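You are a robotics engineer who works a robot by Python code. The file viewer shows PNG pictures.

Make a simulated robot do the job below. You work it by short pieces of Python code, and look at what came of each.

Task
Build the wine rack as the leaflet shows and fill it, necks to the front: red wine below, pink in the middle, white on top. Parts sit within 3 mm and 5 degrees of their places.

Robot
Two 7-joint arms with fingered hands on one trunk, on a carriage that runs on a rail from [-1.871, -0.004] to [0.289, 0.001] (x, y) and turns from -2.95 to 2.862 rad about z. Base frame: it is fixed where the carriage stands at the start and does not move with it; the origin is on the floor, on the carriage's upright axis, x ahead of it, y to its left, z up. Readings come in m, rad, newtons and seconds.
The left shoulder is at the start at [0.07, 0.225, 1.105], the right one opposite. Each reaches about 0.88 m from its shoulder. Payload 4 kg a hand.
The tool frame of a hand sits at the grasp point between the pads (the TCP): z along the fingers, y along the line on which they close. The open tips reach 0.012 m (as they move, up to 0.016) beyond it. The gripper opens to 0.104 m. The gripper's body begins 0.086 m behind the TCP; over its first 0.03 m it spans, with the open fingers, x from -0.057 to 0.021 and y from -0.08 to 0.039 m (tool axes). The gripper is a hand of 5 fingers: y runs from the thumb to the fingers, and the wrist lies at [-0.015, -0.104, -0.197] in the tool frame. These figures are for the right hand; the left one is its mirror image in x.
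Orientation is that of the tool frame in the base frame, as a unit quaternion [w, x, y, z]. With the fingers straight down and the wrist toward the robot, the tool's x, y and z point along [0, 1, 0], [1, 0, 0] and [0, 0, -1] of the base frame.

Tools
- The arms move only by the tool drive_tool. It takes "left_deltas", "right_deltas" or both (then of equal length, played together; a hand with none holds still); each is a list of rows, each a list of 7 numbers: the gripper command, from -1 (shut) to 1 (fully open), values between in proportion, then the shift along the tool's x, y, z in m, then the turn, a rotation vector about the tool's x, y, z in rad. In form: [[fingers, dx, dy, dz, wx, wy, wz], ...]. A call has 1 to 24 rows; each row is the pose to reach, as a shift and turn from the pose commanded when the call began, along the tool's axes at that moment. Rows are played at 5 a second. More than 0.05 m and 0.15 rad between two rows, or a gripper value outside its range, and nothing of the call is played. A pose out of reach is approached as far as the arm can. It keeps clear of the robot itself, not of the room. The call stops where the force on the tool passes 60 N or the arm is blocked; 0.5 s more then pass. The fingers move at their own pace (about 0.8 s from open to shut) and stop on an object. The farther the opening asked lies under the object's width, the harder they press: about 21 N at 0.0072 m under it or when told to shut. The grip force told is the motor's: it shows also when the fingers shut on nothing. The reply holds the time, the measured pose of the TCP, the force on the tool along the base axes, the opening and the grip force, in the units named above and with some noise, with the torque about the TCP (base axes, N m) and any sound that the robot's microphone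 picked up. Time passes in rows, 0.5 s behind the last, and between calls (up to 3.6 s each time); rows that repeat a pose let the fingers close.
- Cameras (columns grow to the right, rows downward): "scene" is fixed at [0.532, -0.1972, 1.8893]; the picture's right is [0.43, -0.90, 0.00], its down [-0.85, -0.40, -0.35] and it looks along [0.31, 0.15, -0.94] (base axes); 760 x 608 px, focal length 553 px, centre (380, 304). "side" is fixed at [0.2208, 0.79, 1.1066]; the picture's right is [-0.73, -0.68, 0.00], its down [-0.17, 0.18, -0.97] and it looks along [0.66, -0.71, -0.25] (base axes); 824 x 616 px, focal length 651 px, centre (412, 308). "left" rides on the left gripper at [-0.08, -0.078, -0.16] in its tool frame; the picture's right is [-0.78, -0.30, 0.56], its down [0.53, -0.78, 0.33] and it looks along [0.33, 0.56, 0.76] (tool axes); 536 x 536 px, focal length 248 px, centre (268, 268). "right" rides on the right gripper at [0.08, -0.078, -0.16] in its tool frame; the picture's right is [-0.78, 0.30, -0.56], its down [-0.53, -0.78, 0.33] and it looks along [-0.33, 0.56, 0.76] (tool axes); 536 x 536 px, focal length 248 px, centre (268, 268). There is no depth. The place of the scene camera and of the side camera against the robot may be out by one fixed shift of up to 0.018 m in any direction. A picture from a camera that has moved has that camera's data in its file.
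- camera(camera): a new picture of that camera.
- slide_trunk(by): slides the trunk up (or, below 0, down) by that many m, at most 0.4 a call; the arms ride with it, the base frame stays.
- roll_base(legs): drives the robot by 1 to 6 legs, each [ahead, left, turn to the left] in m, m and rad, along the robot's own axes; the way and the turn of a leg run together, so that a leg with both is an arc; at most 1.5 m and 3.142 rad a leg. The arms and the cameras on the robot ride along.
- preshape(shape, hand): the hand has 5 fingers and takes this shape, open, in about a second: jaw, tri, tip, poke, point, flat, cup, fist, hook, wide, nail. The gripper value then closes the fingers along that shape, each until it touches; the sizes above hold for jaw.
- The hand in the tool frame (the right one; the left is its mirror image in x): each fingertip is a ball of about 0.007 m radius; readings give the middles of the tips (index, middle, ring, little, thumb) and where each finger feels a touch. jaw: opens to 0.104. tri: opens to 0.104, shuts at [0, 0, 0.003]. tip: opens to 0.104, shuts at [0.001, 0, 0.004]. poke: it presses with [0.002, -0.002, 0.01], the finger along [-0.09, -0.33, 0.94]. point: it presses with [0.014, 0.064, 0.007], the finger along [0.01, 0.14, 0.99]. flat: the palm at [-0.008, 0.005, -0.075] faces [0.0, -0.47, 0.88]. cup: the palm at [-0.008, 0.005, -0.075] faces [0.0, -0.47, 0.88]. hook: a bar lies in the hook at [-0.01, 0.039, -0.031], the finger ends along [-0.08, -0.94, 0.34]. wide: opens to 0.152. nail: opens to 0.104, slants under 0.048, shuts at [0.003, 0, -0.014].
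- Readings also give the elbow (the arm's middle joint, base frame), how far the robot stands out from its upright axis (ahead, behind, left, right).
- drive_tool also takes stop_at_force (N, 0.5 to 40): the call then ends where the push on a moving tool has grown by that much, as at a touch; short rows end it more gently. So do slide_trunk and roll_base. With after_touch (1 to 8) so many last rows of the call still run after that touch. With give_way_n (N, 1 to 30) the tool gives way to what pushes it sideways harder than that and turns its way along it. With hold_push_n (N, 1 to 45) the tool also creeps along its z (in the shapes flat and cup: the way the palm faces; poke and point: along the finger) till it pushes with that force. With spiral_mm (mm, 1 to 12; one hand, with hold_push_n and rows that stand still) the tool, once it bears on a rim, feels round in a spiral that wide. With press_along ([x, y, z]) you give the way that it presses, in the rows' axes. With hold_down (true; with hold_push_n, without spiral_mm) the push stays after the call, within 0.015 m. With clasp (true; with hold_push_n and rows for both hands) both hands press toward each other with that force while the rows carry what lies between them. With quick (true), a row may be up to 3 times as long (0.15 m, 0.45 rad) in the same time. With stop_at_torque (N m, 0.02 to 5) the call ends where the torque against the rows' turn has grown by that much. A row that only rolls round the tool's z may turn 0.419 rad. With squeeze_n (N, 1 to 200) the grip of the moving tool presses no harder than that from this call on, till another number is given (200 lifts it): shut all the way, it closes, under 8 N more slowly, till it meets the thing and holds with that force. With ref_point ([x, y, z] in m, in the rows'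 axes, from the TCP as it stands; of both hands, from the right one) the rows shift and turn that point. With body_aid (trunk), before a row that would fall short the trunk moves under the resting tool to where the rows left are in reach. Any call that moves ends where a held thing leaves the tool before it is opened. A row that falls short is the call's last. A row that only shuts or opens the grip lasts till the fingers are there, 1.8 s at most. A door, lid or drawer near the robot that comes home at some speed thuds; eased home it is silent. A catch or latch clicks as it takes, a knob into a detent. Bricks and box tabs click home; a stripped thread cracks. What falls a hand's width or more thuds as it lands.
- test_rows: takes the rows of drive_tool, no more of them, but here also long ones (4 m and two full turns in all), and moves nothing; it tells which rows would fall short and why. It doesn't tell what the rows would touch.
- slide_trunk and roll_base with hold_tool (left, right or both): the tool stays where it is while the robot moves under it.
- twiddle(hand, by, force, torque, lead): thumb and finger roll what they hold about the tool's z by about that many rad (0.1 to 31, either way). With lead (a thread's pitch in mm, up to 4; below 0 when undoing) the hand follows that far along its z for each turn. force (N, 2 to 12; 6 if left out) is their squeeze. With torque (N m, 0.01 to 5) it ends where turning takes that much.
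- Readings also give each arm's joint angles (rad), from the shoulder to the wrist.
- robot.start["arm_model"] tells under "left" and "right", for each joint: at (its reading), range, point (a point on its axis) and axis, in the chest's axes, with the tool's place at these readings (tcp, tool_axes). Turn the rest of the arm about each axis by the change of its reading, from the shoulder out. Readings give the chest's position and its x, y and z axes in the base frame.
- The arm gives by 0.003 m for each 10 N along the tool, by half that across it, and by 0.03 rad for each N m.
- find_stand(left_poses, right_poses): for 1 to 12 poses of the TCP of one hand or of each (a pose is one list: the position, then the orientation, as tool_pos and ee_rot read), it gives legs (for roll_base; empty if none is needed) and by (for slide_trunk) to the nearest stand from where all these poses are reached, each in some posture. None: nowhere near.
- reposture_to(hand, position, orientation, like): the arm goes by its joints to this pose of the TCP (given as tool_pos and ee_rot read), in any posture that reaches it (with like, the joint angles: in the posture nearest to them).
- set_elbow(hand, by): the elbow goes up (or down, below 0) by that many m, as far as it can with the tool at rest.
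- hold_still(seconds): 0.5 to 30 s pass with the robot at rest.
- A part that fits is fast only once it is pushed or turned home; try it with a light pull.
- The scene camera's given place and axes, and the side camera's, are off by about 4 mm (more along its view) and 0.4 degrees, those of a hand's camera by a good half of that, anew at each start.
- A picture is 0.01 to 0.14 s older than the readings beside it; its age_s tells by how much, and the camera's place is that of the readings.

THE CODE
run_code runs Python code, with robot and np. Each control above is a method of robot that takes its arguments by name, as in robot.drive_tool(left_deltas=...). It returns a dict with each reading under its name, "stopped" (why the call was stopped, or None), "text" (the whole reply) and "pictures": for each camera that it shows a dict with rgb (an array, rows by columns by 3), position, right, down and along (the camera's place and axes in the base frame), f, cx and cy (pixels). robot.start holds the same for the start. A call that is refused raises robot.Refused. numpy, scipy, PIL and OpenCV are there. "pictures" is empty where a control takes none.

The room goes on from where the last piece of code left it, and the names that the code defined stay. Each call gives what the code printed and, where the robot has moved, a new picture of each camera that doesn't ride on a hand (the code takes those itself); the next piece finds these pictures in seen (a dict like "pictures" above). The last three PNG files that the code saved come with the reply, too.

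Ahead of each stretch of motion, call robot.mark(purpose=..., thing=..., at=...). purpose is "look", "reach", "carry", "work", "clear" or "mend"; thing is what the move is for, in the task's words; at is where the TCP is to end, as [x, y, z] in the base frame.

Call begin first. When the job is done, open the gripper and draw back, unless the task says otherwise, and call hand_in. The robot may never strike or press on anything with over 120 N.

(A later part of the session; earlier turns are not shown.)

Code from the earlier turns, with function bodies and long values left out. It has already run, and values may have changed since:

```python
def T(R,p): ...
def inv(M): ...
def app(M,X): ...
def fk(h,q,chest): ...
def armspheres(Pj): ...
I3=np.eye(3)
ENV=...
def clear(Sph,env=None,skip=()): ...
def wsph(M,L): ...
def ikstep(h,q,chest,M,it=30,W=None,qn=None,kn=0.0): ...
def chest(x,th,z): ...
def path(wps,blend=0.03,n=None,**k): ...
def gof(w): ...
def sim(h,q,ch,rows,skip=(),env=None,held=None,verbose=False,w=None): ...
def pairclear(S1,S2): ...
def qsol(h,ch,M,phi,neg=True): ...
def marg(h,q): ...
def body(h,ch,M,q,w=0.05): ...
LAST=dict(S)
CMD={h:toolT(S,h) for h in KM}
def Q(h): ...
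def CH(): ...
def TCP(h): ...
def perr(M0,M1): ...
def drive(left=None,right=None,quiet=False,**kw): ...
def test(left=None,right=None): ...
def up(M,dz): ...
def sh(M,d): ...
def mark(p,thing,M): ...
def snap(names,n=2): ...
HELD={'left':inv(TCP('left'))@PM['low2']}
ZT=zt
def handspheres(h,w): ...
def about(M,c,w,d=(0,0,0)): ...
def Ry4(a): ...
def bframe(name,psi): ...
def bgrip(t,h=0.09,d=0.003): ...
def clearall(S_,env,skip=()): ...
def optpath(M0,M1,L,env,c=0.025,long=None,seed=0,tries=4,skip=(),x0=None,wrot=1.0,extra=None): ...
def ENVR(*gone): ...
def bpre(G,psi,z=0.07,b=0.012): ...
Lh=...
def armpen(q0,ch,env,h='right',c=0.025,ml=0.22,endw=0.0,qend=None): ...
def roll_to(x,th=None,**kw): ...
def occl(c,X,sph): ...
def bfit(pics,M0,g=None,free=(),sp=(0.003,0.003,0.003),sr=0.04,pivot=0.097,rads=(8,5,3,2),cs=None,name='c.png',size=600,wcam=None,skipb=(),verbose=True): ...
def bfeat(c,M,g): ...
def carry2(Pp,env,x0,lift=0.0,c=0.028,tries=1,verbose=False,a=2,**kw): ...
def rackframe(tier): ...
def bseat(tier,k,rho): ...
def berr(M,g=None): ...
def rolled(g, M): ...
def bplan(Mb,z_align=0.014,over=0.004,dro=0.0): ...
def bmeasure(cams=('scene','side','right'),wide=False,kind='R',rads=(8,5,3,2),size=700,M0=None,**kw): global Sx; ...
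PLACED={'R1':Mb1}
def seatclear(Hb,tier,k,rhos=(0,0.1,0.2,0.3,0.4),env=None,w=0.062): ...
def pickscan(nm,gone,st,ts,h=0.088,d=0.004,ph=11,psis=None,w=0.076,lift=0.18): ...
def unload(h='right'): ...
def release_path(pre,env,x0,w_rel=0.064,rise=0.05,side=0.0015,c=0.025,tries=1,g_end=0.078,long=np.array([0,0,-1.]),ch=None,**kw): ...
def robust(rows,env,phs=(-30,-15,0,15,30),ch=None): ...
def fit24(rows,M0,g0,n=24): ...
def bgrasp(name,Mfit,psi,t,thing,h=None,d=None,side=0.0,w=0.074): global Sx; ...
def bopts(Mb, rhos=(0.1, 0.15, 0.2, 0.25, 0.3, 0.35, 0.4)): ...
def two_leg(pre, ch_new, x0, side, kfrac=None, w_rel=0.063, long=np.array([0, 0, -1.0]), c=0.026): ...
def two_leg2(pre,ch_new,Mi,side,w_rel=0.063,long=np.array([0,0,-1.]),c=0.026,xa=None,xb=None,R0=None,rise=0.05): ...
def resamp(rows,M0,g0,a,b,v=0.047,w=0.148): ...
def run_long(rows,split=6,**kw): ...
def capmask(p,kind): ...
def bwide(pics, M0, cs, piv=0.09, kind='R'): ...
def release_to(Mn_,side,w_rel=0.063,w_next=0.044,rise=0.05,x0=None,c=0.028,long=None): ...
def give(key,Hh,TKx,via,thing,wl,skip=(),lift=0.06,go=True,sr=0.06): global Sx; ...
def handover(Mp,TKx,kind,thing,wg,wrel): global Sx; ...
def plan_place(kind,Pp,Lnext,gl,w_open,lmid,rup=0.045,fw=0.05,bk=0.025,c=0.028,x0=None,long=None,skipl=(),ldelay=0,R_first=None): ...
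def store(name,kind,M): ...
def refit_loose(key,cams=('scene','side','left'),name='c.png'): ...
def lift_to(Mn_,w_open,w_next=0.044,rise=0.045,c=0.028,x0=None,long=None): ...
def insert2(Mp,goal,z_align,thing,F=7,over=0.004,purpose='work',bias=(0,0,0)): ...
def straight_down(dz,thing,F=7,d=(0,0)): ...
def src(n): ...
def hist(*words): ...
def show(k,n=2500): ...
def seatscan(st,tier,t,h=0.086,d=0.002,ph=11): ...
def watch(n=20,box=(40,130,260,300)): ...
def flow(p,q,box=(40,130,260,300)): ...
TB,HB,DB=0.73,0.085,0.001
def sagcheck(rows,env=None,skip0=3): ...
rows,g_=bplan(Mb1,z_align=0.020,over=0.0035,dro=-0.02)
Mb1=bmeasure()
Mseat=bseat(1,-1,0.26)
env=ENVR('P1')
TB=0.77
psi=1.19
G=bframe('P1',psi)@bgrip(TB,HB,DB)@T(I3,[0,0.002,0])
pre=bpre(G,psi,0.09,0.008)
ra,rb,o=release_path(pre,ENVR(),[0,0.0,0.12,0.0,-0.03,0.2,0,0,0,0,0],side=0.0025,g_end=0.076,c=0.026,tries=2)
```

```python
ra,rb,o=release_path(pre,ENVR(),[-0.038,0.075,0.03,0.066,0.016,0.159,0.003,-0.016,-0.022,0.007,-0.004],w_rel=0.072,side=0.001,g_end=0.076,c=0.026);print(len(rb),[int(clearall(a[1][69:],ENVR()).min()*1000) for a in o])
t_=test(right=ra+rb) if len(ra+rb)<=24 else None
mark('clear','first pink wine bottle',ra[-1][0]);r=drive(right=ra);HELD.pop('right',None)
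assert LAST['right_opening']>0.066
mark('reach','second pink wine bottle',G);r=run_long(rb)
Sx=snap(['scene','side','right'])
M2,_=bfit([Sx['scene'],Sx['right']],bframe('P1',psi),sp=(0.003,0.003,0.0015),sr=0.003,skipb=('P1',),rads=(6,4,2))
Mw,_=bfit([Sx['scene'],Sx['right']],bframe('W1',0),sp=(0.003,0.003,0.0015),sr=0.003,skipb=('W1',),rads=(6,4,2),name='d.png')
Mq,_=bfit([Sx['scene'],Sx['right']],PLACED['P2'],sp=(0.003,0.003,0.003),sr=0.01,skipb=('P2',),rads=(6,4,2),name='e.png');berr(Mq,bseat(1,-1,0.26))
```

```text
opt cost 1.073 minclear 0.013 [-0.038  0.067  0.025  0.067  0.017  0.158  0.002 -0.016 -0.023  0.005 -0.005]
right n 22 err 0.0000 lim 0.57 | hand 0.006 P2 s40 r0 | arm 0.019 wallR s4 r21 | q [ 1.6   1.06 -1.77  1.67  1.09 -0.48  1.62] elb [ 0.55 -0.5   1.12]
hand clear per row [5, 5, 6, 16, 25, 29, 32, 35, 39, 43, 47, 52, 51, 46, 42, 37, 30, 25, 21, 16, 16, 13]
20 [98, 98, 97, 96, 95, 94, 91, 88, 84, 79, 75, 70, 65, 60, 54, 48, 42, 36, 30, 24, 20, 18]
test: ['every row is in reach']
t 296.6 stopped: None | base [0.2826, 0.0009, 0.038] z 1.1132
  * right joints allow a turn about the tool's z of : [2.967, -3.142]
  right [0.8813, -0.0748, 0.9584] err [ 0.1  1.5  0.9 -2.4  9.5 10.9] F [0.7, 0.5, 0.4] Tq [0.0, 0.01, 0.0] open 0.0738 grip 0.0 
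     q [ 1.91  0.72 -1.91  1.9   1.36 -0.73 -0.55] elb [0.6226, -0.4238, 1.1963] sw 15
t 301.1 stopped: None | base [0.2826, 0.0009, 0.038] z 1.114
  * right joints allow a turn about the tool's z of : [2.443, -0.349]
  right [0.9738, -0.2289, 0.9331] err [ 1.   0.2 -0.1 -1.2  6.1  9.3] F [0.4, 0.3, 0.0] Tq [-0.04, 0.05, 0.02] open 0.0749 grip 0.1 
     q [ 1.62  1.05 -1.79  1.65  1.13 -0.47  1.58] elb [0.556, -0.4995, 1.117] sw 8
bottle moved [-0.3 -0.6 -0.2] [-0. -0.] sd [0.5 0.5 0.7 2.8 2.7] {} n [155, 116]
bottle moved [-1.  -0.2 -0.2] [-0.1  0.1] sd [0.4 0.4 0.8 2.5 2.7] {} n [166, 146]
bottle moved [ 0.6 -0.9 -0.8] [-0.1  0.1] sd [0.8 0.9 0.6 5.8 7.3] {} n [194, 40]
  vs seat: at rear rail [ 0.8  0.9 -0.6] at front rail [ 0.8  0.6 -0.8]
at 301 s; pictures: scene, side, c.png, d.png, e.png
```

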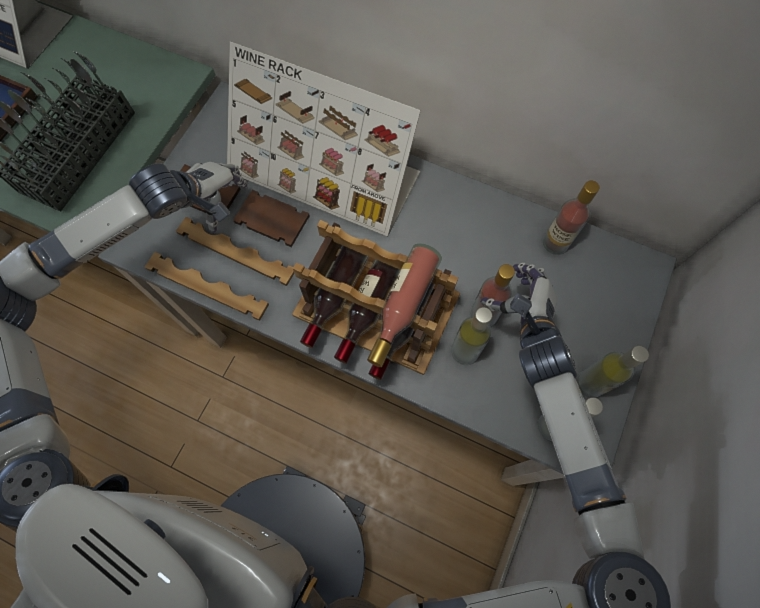

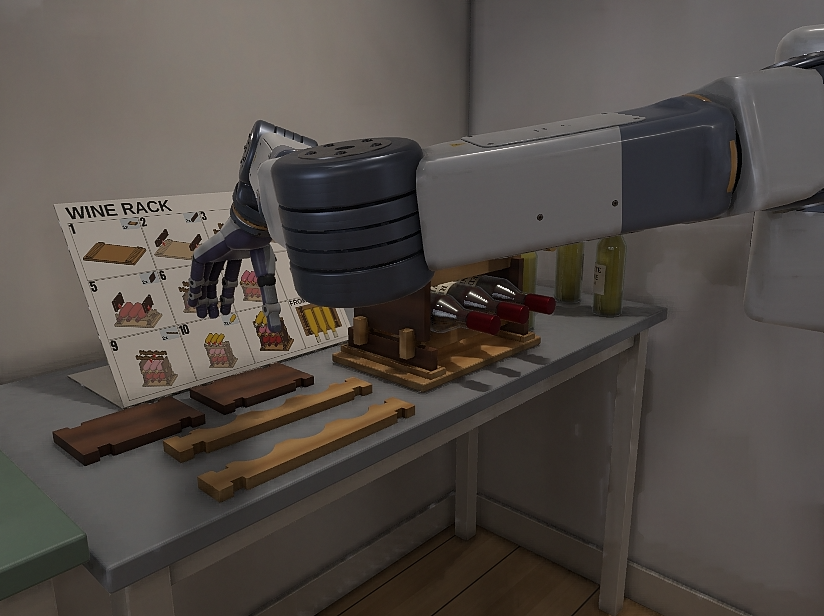

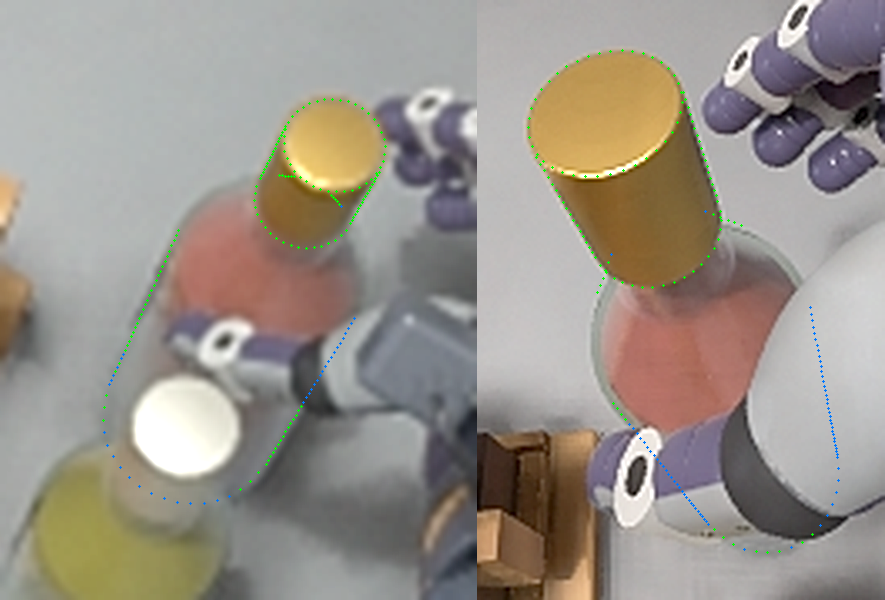

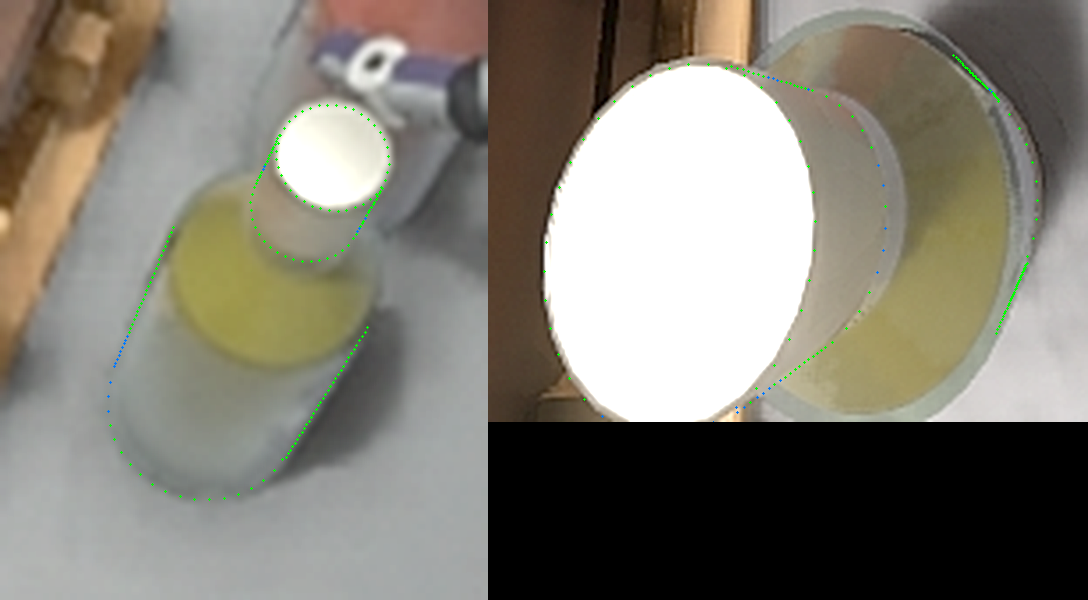

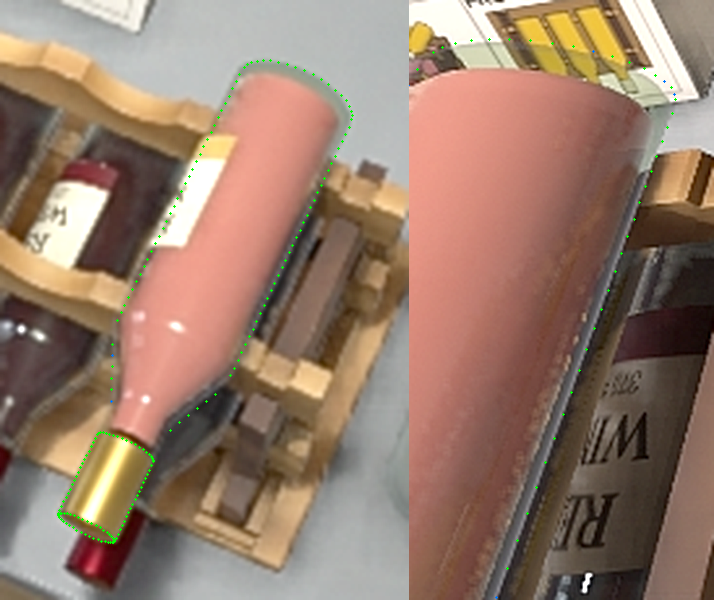

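```python
PLACED['P2']=Mq;ENV['P2']=('bottle',Mq,None);ENV['W1']=('bottle',T(I3,np.r_[Mw[:2,3],ZT]),None);ENV['P1']=('bottle',T(I3,np.r_[M2[:2,3],ZT]),None)
G=bframe('P1',psi)@bgrip(TB,HB,DB)@T(I3,[0,0.001,0])
for z in(0.06,0.04,0.02,0):
    Hs=wsph(up(G,z),handspheres('right',0.074));d=clearall(Hs,ENVR('P1'));print(z,np.round([d[:40].min(),d[40:50].min(),d[50:62].min(),d[62:65].min(),d[65:].min()],4),np.round(Hs[68],3))
assert d.min()>0.007
r=bgrasp('P1',M2,psi,TB,'second pink wine bottle',h=HB,d=DB,side=0.001)
goal=bseat(1,0,0.27);Pp=up(goal,0.04)@inv(HELD['right'])
rc,oc=carry2(Pp,ENVR(),[0.02,0.0,0.13,0.06,0.03,0.12,0.0,-0.02,0,0.04,-0.02],lift=0.09,c=0.032,tries=2);print(len(rc));robust(rc,ENVR())
print([(int(clear(a[1],ENVR(),('table',))[0]*1000),)+clear(a[1],ENVR(),('table',))[1:] for a in oc]);sagcheck(rc)
```

```text
0.06 [0.088  0.012  0.0358 0.0322 0.0593] [ 0.872 -0.25   1.084  0.024]
0.04 [0.0834 0.01   0.0356 0.0322 0.0461] [ 0.872 -0.25   1.064  0.024]
0.02 [0.0757 0.01   0.0281 0.0261 0.0284] [ 0.872 -0.25   1.044  0.024]
0 [0.0557 0.01   0.0218 0.0192 0.0109] [ 0.872 -0.25   1.024  0.024]
right n 5 err 0.0000 lim 0.78 | hand 0.009 W1 s44 r4 | arm 0.021 wallR s4 r0 | q [ 1.38  1.   -1.73  1.58  0.76 -0.36  1.86] elb [ 0.57 -0.49  1.07]
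t 304.6 stopped: None | base [0.2826, 0.0009, 0.038] z 1.1139
  * left_mean force : [0.11, 0.02, 0.12]
  * right_mean force : [0.13, 0.2, -0.04]
  * right_touch : [[0.0066, 0.0273, 0.0044], [-0.0109, 0.0282, 0.0047], [-0.0259, 0.0242, 0.0022], None, [-0.0003, -0.0314, 0.0027]]
  * right joints allow a turn about the tool's z of : [2.443, -1.92]
  right [0.9758, -0.2223, 0.8417] err [ 1.2 -0.3 -1.6 -2.9 12.6  7.5] F [0.4, -0.3, -0.5] Tq [-0.01, -0.04, 0.03] open 0.0502 grip 20.9 
     q [ 1.37  1.   -1.71  1.57  0.83 -0.37  1.78] elb [0.5656, -0.4884, 1.0719] sw 9
off [ 0.5 -0.5 -1.5 -2.1  8.3  1. ] grip ok True
bottle moved [ 0.3 -0.8 -0.8] [-0.5  0.4] sd [0.6 0.9 0.2 7.4 5.2] {} n [146, 133]
opt cost 1.114 minclear 0.026 [ 0.078 -0.065  0.026 -0.002  0.034  0.165 -0.034  0.057 -0.013 -0.03  -0.002]
right n 21 err 0.0000 lim 0.55 | hand 0.011 W1 s45 r0 | arm 0.023 wallR s4 r2 | q [ 2.07  0.46 -2.01  1.86  1.28 -0.72 -0.25] elb [ 0.64 -0.35  1.26]
21
robust ['-30: 0.035 W3 r1', '-15: 0.031 W3 r0', '0: 0.022 wallR r2', '15: 0.028 W3 r0', '30: 0.032 W3 r0']
[(10, 'W1', 45), (11, 'W1', 44), (22, 'wallR', 92), (27, 'wallR', 92), (29, 'W1', 46), (29, 'W1', 46), (31, 'W1', 45), (35, 'W1', 45), (38, 'r1B', 70), (41, 'P2', 72), (37, 'P2', 71), (34, 'P2', 71), (32, 'P2', 70), (31, 'P2', 70), (31, 'P2', 69), (31, 'P2', 69), (33, 'P2', 69), (32, 'P2', 80), (31, 'P2', 81), (26, 'P2', 81), (26, 'P2', 40)]
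['[0, 0, 0] 0.026 P2 r20', '[0, -8, 0] 0.017 r1B r20', '[0, 6, 0] 0.024 r1F r20', '[5, 0, 0] 0.021 P2 r20', '[-5, 0, 0] 0.024 P2 r20']
at 305 s; pictures: scene, side, c.png
```

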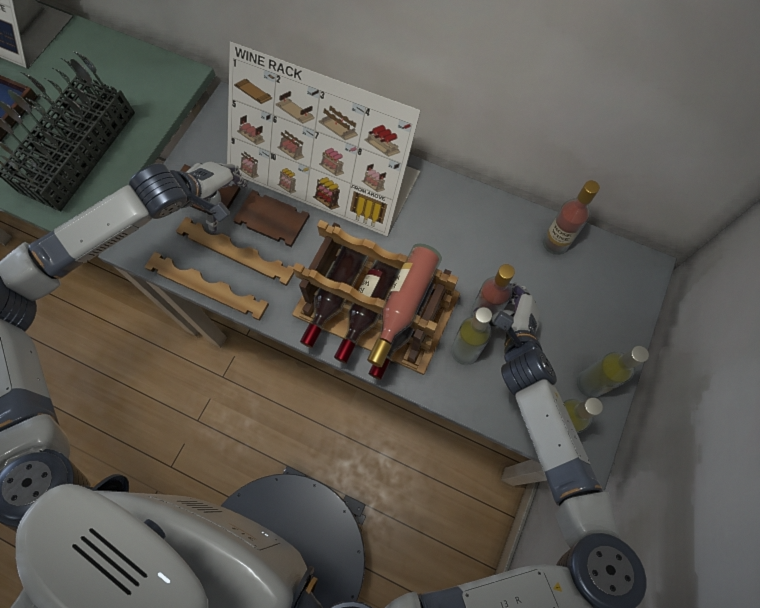

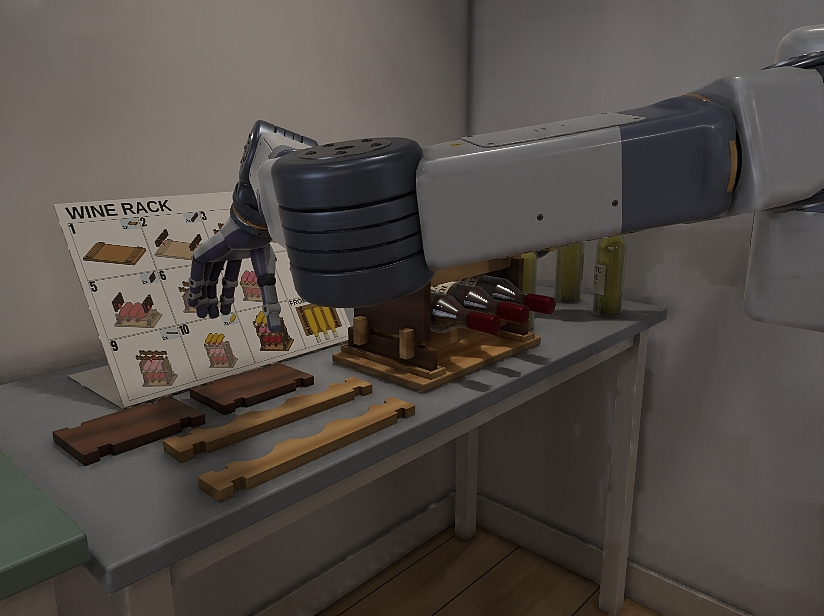

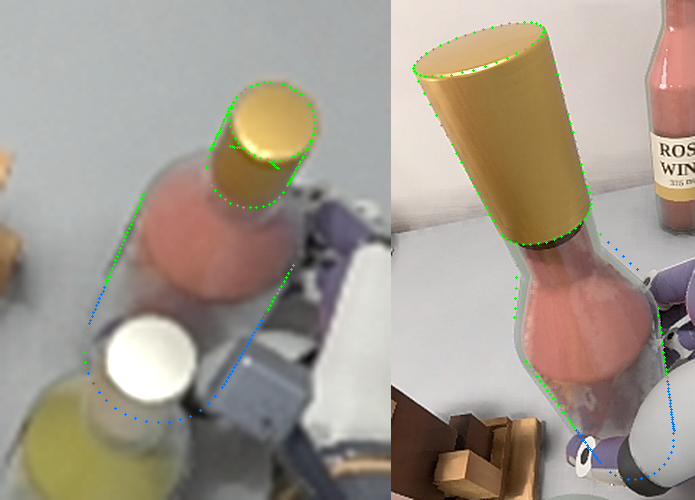

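```python
print('pair',min(pairclear(a[1],body('left',CH(),TCP('left'),Q('left'),0.104)) for a in oc))
mark('carry','second pink wine bottle',goal@inv(HELD['right']))
r=run_long(rc)
Mb1=bmeasure(wide=True,kind='P');off=bopts(Mb1);print(off,np.round(LAST['right_fingertips'],4).tolist())
```

```text
pair 0.1791430463984745
t 309.7 stopped: None | base [0.2825, 0.0009, 0.038] z 1.112
  * right_touch : [[0.0059, 0.0277, 0.0043], [-0.0093, 0.0284, 0.0051], [-0.025, 0.0234, 0.0024], None, [0.0008, -0.031, 0.003]]
  * right joints allow a turn about the tool's z of : [1.92, -2.967]
  right [0.8815, -0.0026, 0.993] err [ 0.5 -0.2 -2.   3.7 10.   5. ] F [1.2, -0.3, -8.0] Tq [0.03, -0.05, -0.02] open 0.0482 grip 20.7 
     q [ 2.08  0.46 -2.02  1.85  1.3  -0.71 -0.27] elb [0.6432, -0.3494, 1.2566] sw 27
pic shifts [[-0.2, -0.2, 0.4], [-0.5, 0.0, 0.5], [-0.4, 1.0, 0.0]]
coarse 1.65 [2.5 3.4] [1.  2.2 1.2]
bottle moved [-0.6  2.1  0.6] [ 0.6 -0. ] sd [0.8 0.7 0.2 5.9 6.8] {} n [97, 0, 127]
  change [ 2.   3.1  1.7  3.1  3.4 -0. ]
  vs seat: at rear rail [-1.4 -5.9 41.3] at front rail [-1.1 -2.8 35.2]
dro -0.25 rho 0.02 | shut f 19.7 th 2.6 rest 44.8 | open f 19.5 th 0.9
dro -0.20 rho 0.07 | shut f 18.1 th 3.8 rest 48.2 | open f 17.8 th 2.1
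dro -0.15 rho 0.12 | shut f 16.6 th 5.2 rest 51.6 | open f 16.0 th 3.4
dro -0.10 rho 0.17 | shut f 15.0 th 6.6 rest 54.9 | open f 14.4 th 4.4
dro -0.05 rho 0.22 | shut f 13.6 th 8.0 rest 55.6 | open f 12.8 th 5.2
dro -0.00 rho 0.27 | shut f 11.9 th 9.1 rest 54.0 | open f 11.0 th 5.9
dro 0.05 rho 0.32 | shut f 10.1 th 10.1 rest 52.3 | open f 9.1 th 6.6
dro 0.10 rho 0.37 | shut f 8.5 th 10.8 rest 50.4 | open f 7.3 th 7.5
dro 0.15 rho 0.42 | shut f 6.9 th 11.6 rest 48.4 | open f 5.7 th 8.5
dro 0.20 rho 0.47 | shut f 5.0 th 12.5 rest 46.3 | open f 3.7 th 9.6
dro 0.25 rho 0.52 | shut f 3.0 th 13.5 rest 44.1 | open f 1.6 th 10.8
-0.0013999999999999985 [[0.0065, 0.0329, 0.0043], [-0.0104, 0.0331, 0.0042], [-0.027, 0.028, -0.0002], [-0.0429, 0.0421, -0.0117], [0.0012, -0.0358, 0.0026]]
at 310 s; pictures: scene, side, c.png
```

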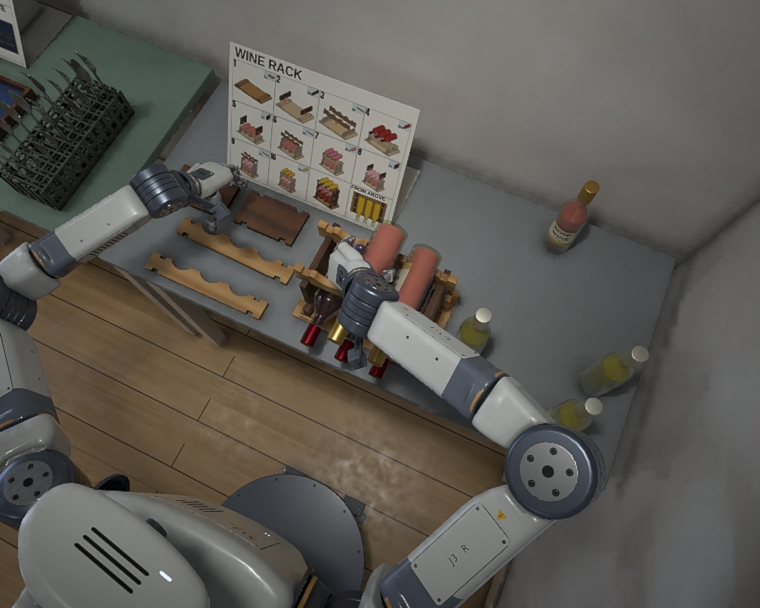

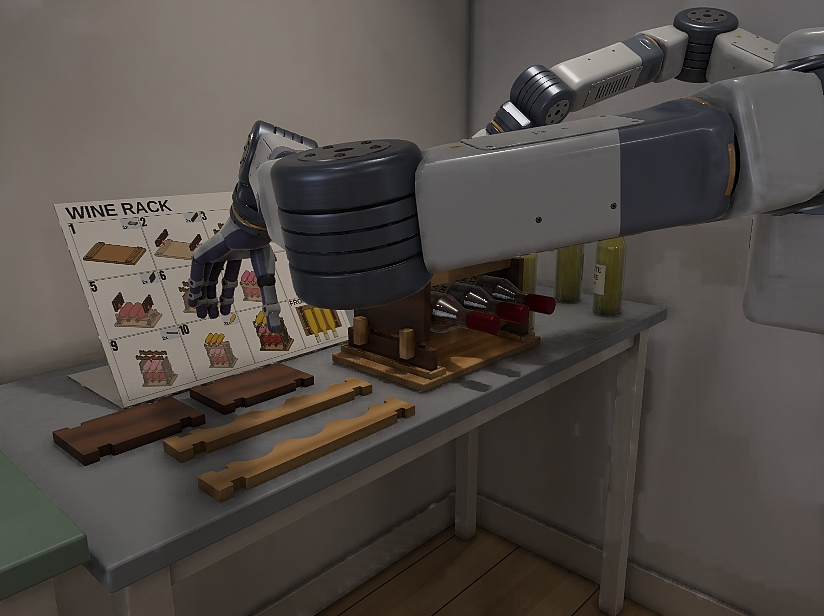

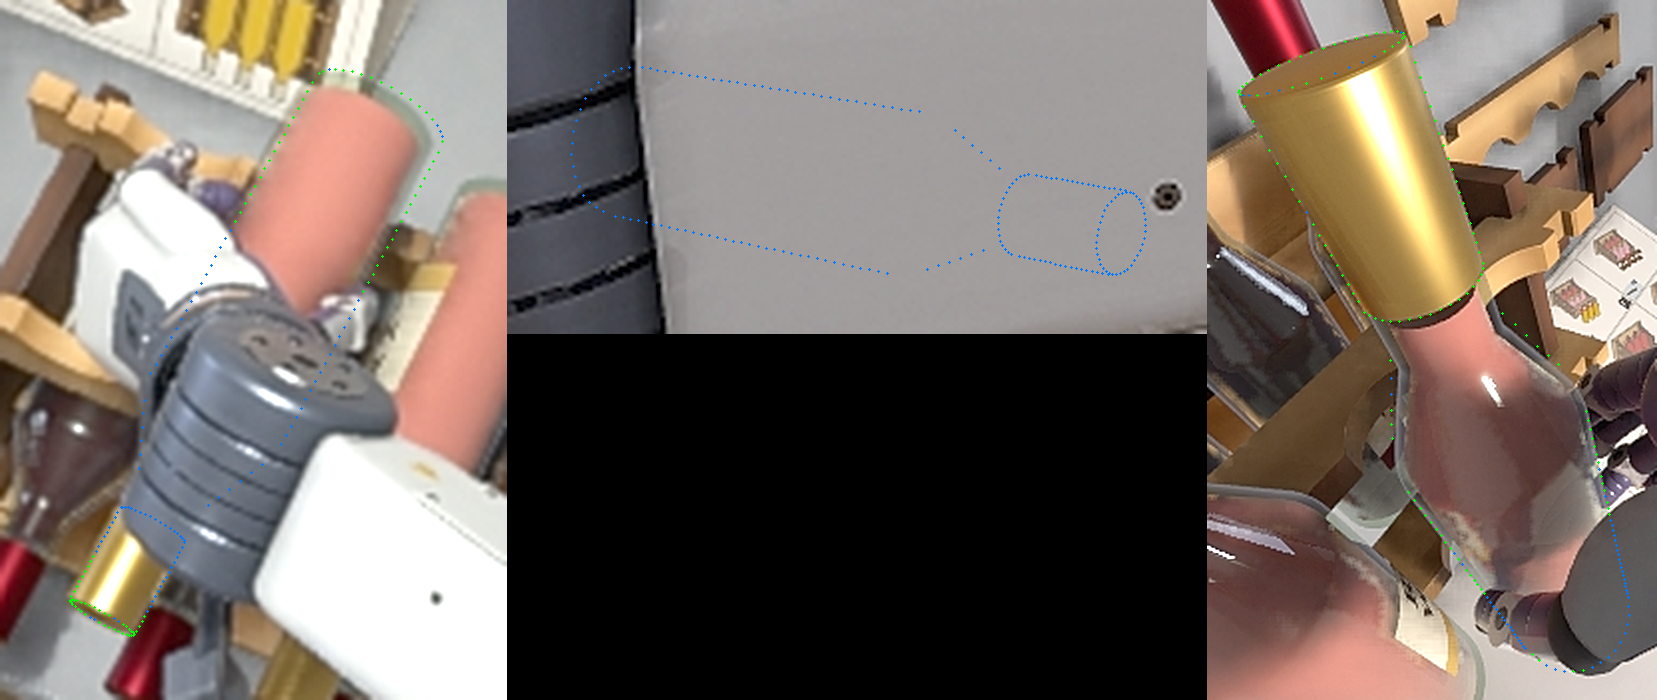

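```python
Mb1=about(Mb1,app(Mb1,[0,0,0.2]),(0,0,0.006))
HELD['right']=inv(TCP('right'))@Mb1;berr(Mb1)
rows,g_=bplan(Mb1,z_align=0.022,over=0.0035,dro=0.01)
o=sim('right',Q('right'),CH(),rows,w=0.052)
mark('carry','second pink wine bottle',g_@inv(HELD['right']))
r=drive(right=rows,stop_at_force=9)
Mb1=bmeasure();print(np.round(LAST['right_fingertips'],4).tolist())
```

```text
vs seat: at rear rail [-1.3 -4.8 41.3] at front rail [-1.1 -2.4 35.2]
hand at seat (0.005504592613970519, 'P2', 40) rows 9
right n 9 err 0.0000 lim 0.52 | hand 0.010 P2 s41 r8 | arm 0.144 P2 s9 r8 | q [ 2.01  0.44 -2.05  1.82  1.3  -0.68 -0.3 ] elb [ 0.65 -0.34  1.24]
t 312.7 stopped: stopped in row 9 (right hand): the force on the tool changed by as much as was asked; the commanded pose now lies on the row's line, as far along as the tool got | base [0.2825, 0.0009, 0.038] z 1.1126
  * right_touch : [[0.0044, 0.027, 0.0035], [-0.0106, 0.0268, 0.0037], [-0.0261, 0.0231, 0.0021], None, [-0.0018, -0.0318, 0.0027]]
  * right joints allow a turn about the tool's z of : [2.094, -2.967]
  * stopped in row 9 (right hand) : the force on the tool changed by as much as was asked; the commanded pose now lies on the row's line, as far along as the tool got
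  right [0.8815, 0.0016, 0.9584] err [0. 0. 0. 0. 0. 0.] F [0.4, -0.6, -2.9] Tq [0.03, -0.13, -0.05] open 0.0483 grip 20.8 
     q [ 2.02  0.44 -2.04  1.81  1.33 -0.68 -0.33] elb [0.656, -0.341, 1.2418] sw 27
pic shifts [[-0.3, -0.4, 0.5], [-0.6, 0.1, 0.5], [-0.7, 0.6, 0.2]]
bottle moved [ 0.5  1.8 -0.9] [-0.3  1.8] sd [0.8 0.7 0.2 5.9 7.1] {} n [113, 0, 129]
  change [ 0.4  1.7 -0.9 -0.3  1.8  0. ]
  vs seat: at rear rail [-0.3  0.   5.5] at front rail [-0.2 -1.3  2.2]
[[0.0058, 0.0311, 0.0041], [-0.0105, 0.0321, 0.0039], [-0.027, 0.028, -0.0002], [-0.0429, 0.0421, -0.0117], [-0.0009, -0.0359, 0.0032]]
at 313 s; pictures: scene, side, c.png
```

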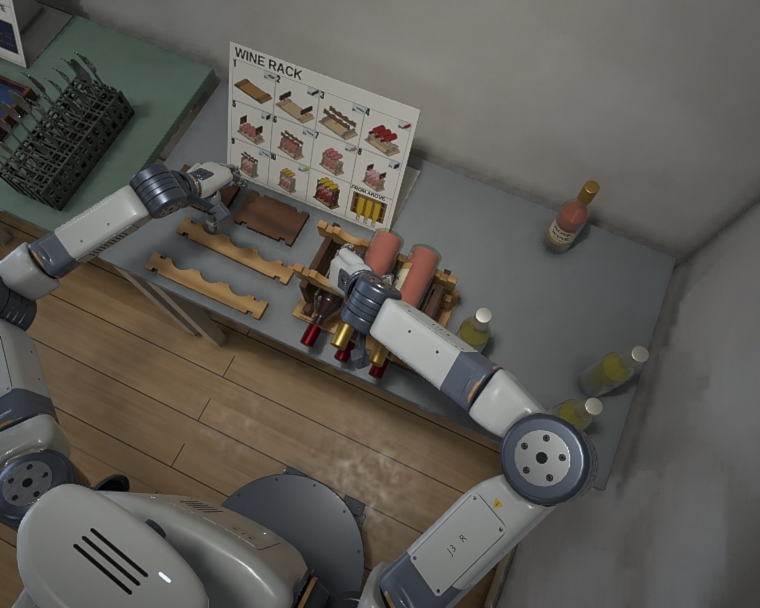

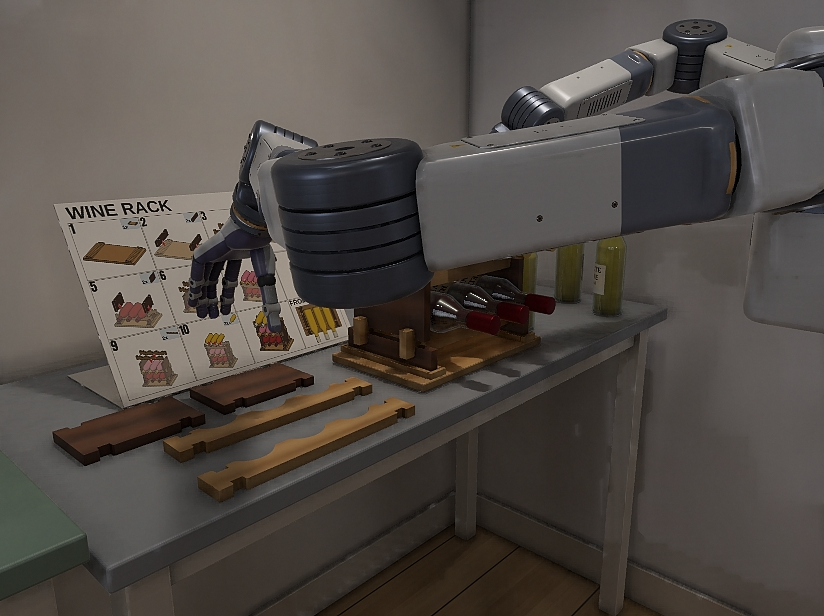

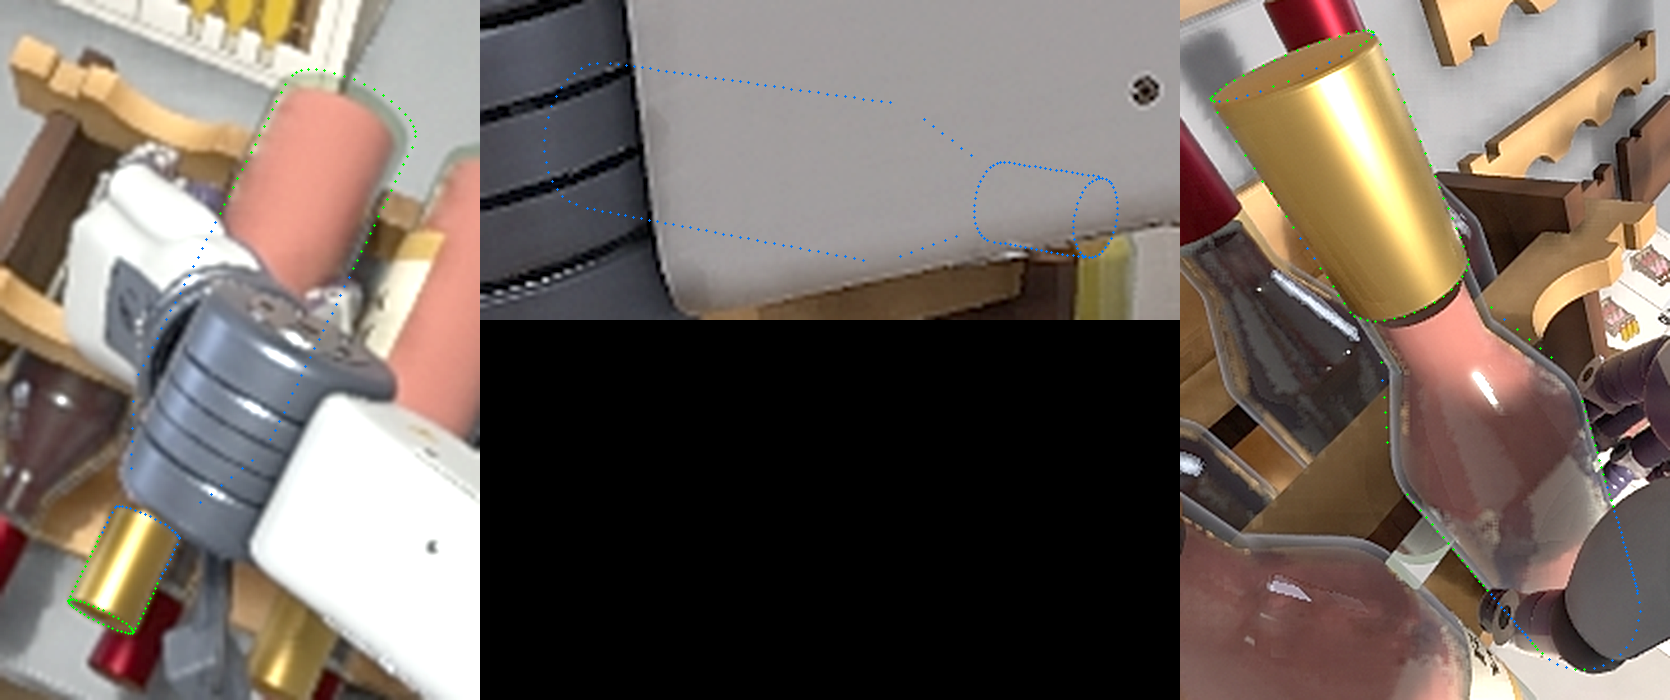

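```python
Mseat=bseat(1,0,0.27);PLACED['P1']=Mseat;ENV['P1']=('bottle',Mseat,None)
for th in (0.12,0.16,0.2,0.25,0.3):
    pickscan('P3',(),(0.287,th,1.112),(0.68,0.74),h=0.085,d=0.001,ph=15,psis=np.arange(-0.4,1.2,0.05))
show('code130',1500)
```

```text
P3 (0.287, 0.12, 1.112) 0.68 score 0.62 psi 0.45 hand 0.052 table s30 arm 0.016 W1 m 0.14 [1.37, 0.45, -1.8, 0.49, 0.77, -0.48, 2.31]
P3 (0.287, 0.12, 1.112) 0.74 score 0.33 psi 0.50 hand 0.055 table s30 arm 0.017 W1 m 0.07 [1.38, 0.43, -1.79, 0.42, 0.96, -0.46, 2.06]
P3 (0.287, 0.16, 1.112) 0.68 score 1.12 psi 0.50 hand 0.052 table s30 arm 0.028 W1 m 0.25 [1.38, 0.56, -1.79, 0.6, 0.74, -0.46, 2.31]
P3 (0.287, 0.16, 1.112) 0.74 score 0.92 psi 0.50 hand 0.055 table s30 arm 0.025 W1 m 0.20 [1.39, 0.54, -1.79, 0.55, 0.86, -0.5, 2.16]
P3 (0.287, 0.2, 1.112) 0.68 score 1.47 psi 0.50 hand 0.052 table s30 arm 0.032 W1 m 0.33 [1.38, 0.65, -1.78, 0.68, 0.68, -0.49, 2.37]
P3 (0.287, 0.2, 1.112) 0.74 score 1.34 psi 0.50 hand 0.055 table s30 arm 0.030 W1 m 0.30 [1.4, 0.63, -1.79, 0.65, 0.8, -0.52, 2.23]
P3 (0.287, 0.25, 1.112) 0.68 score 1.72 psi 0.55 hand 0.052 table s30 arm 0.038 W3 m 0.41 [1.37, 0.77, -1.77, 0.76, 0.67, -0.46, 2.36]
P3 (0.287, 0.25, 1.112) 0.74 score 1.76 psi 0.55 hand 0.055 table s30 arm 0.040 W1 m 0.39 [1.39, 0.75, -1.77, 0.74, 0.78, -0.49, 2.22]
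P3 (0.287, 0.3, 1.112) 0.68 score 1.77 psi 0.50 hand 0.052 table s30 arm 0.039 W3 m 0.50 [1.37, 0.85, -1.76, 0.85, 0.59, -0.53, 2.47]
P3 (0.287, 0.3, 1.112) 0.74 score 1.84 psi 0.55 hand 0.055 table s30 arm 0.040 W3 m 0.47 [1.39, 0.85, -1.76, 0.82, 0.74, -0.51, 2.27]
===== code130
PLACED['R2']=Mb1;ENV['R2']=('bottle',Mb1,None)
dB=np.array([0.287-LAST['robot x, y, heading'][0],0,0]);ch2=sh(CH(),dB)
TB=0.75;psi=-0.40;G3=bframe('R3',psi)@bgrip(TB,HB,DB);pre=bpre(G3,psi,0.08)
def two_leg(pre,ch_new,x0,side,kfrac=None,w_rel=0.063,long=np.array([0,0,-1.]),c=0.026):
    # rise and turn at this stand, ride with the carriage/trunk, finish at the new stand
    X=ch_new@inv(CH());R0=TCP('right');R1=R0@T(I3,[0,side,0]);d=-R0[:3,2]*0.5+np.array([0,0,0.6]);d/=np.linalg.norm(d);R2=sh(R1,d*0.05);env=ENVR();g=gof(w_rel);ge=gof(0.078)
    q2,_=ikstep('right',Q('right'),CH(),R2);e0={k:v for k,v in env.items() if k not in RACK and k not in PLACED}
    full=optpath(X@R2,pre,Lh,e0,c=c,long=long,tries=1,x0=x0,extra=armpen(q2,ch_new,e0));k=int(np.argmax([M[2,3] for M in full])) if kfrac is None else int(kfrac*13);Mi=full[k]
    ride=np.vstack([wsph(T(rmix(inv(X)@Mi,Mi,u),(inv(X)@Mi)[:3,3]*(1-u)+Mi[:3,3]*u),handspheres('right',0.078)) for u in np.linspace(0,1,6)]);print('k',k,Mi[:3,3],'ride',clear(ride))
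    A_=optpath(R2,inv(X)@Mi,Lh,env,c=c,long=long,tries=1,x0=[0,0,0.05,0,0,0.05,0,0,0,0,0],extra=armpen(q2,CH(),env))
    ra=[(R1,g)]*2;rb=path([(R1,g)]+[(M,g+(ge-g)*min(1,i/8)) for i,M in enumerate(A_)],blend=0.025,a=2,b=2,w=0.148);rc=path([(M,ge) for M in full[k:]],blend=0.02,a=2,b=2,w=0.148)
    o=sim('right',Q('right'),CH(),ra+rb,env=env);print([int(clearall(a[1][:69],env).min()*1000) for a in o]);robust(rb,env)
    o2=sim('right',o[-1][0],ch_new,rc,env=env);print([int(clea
at 313 s; pictures: none, as the robot has not moved
```

```python
TB=0.72;psi=0.52;G=bframe('P3',psi)@bgrip(TB,HB,DB);pre=bpre(G,psi,0.08);ch2=chest(0.2826,0.23,CH()[2,3])
tp=np.array(LAST['right_fingertips']);off=(tp[0,1]+tp[1,1])/4+tp[4,1]/2;print(off)
def rel_rise(side,w_rel=0.063,rise=0.06):
    R0=TCP('right');g=gof(w_rel);R1=R0@T(I3,[0,side,0]);d=-R0[:3,2]*0.5+np.array([0,0,0.6]);d/=np.linalg.norm(d);R2=sh(R1,d*rise);return R1,R2,g
R1,R2,g=rel_rise(off+0.002,rise=0.05);env=ENVR()
q2,_=ikstep('right',Q('right'),CH(),R2);q2n=q2
for u in np.linspace(0,1,6)[1:]: q2n,_=ikstep('right',q2n,chest(0.2826,0.038+u*(0.23-0.038),CH()[2,3]),R2)
full=optpath(R2,pre,Lh,env,c=0.03,long=np.array([0,0,-1.]),tries=2,x0=[0,0,0.08,-0.03,-0.03,0.15,0,0,0,0,0],extra=armpen(q2n,ch2,env))
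k=2
ra=[(R1,g)]*2;rb=path([(R1,g)]+[(M,g) for M in full[:k+1]],blend=0.025,a=2,b=2,w=0.148)
o=sim('right',Q('right'),CH(),ra+rb,env=env);print([int(clearall(a[1][:69],env).min()*1000) for a in o])
qn=o[-1][0]
for u in np.linspace(0,1,6)[1:]: qn,_=ikstep('right',qn,chest(0.2826,0.038+u*(0.23-0.038),CH()[2,3]),full[k])
rc=path([(M,g+(gof(0.078)-g)*min(1,i/5)) for i,M in enumerate(full[k:])],blend=0.02,a=2,b=2,w=0.148)
o2=sim('right',qn,ch2,rc,env=env);print([int(clearall(a[1][:69],env).min()*1000) for a in o2],[int(clearall(a[1][69:],env).min()*1000) for a in o2]);robust(rc,env,ch=ch2)
og=sim('right',o2[-1][0],ch2,path([(pre,gof(0.078)),(G,gof(0.074))],n=5),skip=('P3',))
print(np.round([M[:3,3] for M in full],3))
X=ch2@inv(CH());print('left after',(X@TCP('left'))[:3,3],clear(body('left',ch2,X@TCP('left'),Q('left'),0.104)))
```

```text
-0.0021500000000000026
opt cost 1.430 minclear 0.011 [ 0.036  0.061  0.105 -0.017 -0.182  0.002  0.02   0.043  0.015  0.05  -0.013]
right n 9 err 0.0000 lim 0.53 | hand -0.001 P1 s40 r0 | arm 0.142 wallR s4 r8 | q [ 2.04  0.57 -1.96  1.7   1.43 -0.65  0.  ] elb [ 0.63 -0.38  1.24]
[-1, -1, 4, 15, 21, 26, 28, 31, 31]
right n 19 err 0.0000 lim 0.53 | hand 0.012 P3 s10 r18 | arm 0.058 W3 s7 r16 | q [ 1.55  0.81 -1.8   0.89  0.83 -0.63  2.19] elb [ 0.7  -0.37  1.1 ]
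[30, 29, 30, 33, 39, 47, 57, 61, 69, 82, 85, 71, 53, 37, 29, 26, 20, 15, 12] [123, 117, 108, 99, 91, 83, 77, 71, 67, 64, 63, 64, 66, 72, 69, 61, 58, 59, 61]
robust ['-30: 0.019 W3 r15', '-15: 0.025 W3 r16', '0: 0.042 W3 r16', '15: 0.062 W3 r16', '30: 0.073 W1 r18']
right n 5 err 0.0000 lim 0.64 | hand 0.054 table s30 r4 | arm 0.033 W1 s8 r4 | q [ 1.4   0.68 -1.81  0.67  0.78 -0.48  2.27] elb [ 0.71 -0.33  1.06]
[[ 0.866  0.006  1.006]
 [ 0.898 -0.009  1.02 ]
 [ 0.927 -0.033  1.028]
 [ 0.954 -0.064  1.03 ]
 [ 0.979 -0.1    1.027]
 [ 1.002 -0.139  1.02 ]
 [ 1.025 -0.178  1.01 ]
 [ 1.047 -0.216  0.998]
 [ 1.069 -0.251  0.984]
 [ 1.091 -0.281  0.97 ]
 [ 1.114 -0.304  0.956]
 [ 1.139 -0.318  0.943]
 [ 1.165 -0.321  0.932]
 [ 1.192 -0.31   0.923]]
left after [0.8413 0.4669 0.8912] (0.10770089209806147, 'r2_1', 0)
at 313 s; pictures: none, as the robot has not moved
```

```python
R1,R2,g=rel_rise(off+0.001,rise=0.05);ra=[(R1,g)]*2;rb=path([(R1,g)]+[(M,g) for M in full[:k+1]],blend=0.025,a=2,b=2,w=0.148)
mark('clear','second pink wine bottle',full[k]);r=drive(right=ra);HELD.pop('right',None)
assert LAST['right_opening']>0.06
mark('reach','third pink wine bottle',G);r=drive(right=rb);assert not r['stopped']
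r=roll_to(LAST['robot x, y, heading'][0],0.23,hold='right')
print(np.round(perr(full[k],CMD['right']),1),np.round(perr(ch2,CH()),1));assert np.abs(perr(full[k],CMD['right'])[:3]).max()<12
o=sim('right',Q('right'),CH(),rc,env=ENVR());ac=[int(clearall(a[1][69:],env).min()*1000) for a in o];print(ac);assert min(ac)>25
t_=test(right=rc);assert 'every row' in t_['text']
r=drive(right=rc)
Sx=snap(['scene','side','right'])
M2,_=bfit([Sx['scene'],Sx['right']],bframe('P3',psi),sp=(0.004,0.004,0.0015),sr=0.003,skipb=('P3',),rads=(8,6,4,2))
for kk,n in((-1,'P2'),(0,'P1')):
    Mq,_=bfit([Sx['scene'],Sx['side']],PLACED[n],sp=(0.003,0.003,0.002),sr=0.01,skipb=(n,),rads=(4,3,2),name='e.png');berr(Mq,bseat(1,kk,0.26))
```

```text
t 314.1 stopped: None | base [0.2825, 0.0009, 0.038] z 1.1127
  * right_touch : [None, None, None, None, [0.003, -0.0479, 0.0045]]
  * right joints allow a turn about the tool's z of : [2.094, -2.967]
  right [0.8819, 0.0007, 0.9593] err [ 0.4  0.2  0.6 -2.7  2.   0.9] F [0.1, 0.3, 0.4] Tq [-0.01, -0.01, 0.02] open 0.0656 grip 0.1 
     q [ 2.02  0.44 -2.04  1.81  1.34 -0.68 -0.33] elb [0.656, -0.341, 1.2418] sw 27
t 316.1 stopped: None | base [0.2825, 0.0009, 0.038] z 1.1126
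  * right joints allow a turn about the tool's z of : [2.967, -2.793]
  right [0.9283, -0.034, 1.0266] err [ 1.5 -0.6 -1.1 -7.2 -5.2  2.7] F [-0.4, -0.8, 0.2] Tq [-0.01, 0.0, 0.01] open 0.0652 grip 0.0 
     q [ 2.03  0.57 -1.95  1.7   1.42 -0.66 -0.01] elb [0.6348, -0.3813, 1.2361] sw 21
t 318.1 stopped: None | base [0.2813, 0.0008, 0.227] z 1.1124
  left [0.8422, 0.4654, 0.8919] err [-1.9 -0.8  2.   6.7  2.8  5.7] F [-0.6, 0.1, -0.2] Tq [-0.01, 0.01, 0.02] open 0.0967 grip 0.0 
     q [ 1.28  0.99 -1.23  1.59  1.06 -1.13  0.61] elb [0.4292, 0.5456, 1.0581] sw -10
  right [0.9278, -0.034, 1.0267] err [ 1.5 -0.6 -1.1 -7.2 -5.2  2.7] F [-0.1, 0.5, 0.2] Tq [0.0, 0.01, -0.01] open 0.0652 grip 0.1 
     q [ 2.11  0.86 -2.01  1.88  1.33 -0.74  0.08] elb [0.657, -0.3958, 1.2289] sw 16
[-0.5 -0.   0.1  3.2  3.4 -1.4] [ 0.   0.  -0.2 -0.1 -0.1 -4.7]
right n 19 err 0.0000 lim 0.56 | hand 0.012 P3 s10 r18 | arm 0.057 W3 s7 r16 | q [ 1.54  0.8  -1.78  0.88  0.83 -0.63  2.18] elb [ 0.7  -0.37  1.1 ]
[123, 116, 107, 98, 90, 83, 76, 71, 67, 64, 63, 63, 66, 72, 68, 59, 57, 58, 60]
test: ['every row is in reach']
t 322.7 stopped: None | base [0.2813, 0.0008, 0.227] z 1.1154
  * right joints allow a turn about the tool's z of : [0.698, -1.396]
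  right [1.194, -0.3114, 0.9237] err [ 1.5 -1.1  0.5 -4.5 -3.7  1.4] F [0.3, 0.5, 0.3] Tq [0.01, -0.02, -0.01] open 0.0797 grip 0.0 
     q [ 1.51  0.79 -1.72  0.87  0.8  -0.64  2.15] elb [0.6982, -0.3669, 1.0997] sw 9
bottle moved [ 1.4 -1.4  0. ] [-0. -0.] sd [0.6 0.6 0.6 2.9 2.9] {} n [77, 120]
bottle moved [-0.  -0.2 -0.1] [-0.1  0.1] sd [2.5 1.1 0.9 6.2 9.1] {} n [194, 0]
  vs seat: at rear rail [ 0.9  1.3 -0.6] at front rail [ 0.9  0.8 -0.8]
bottle moved [ 0.5  0.7 -0.3] [0. 0.] sd [2.4 1.3 0.9 6.5 8.9] {} n [192, 0]
  vs seat: at rear rail [ 0.3 -0.8 -0.3] at front rail [ 0.3 -0.8 -0.3]
at 323 s; pictures: scene, side, c.png, e.png
```

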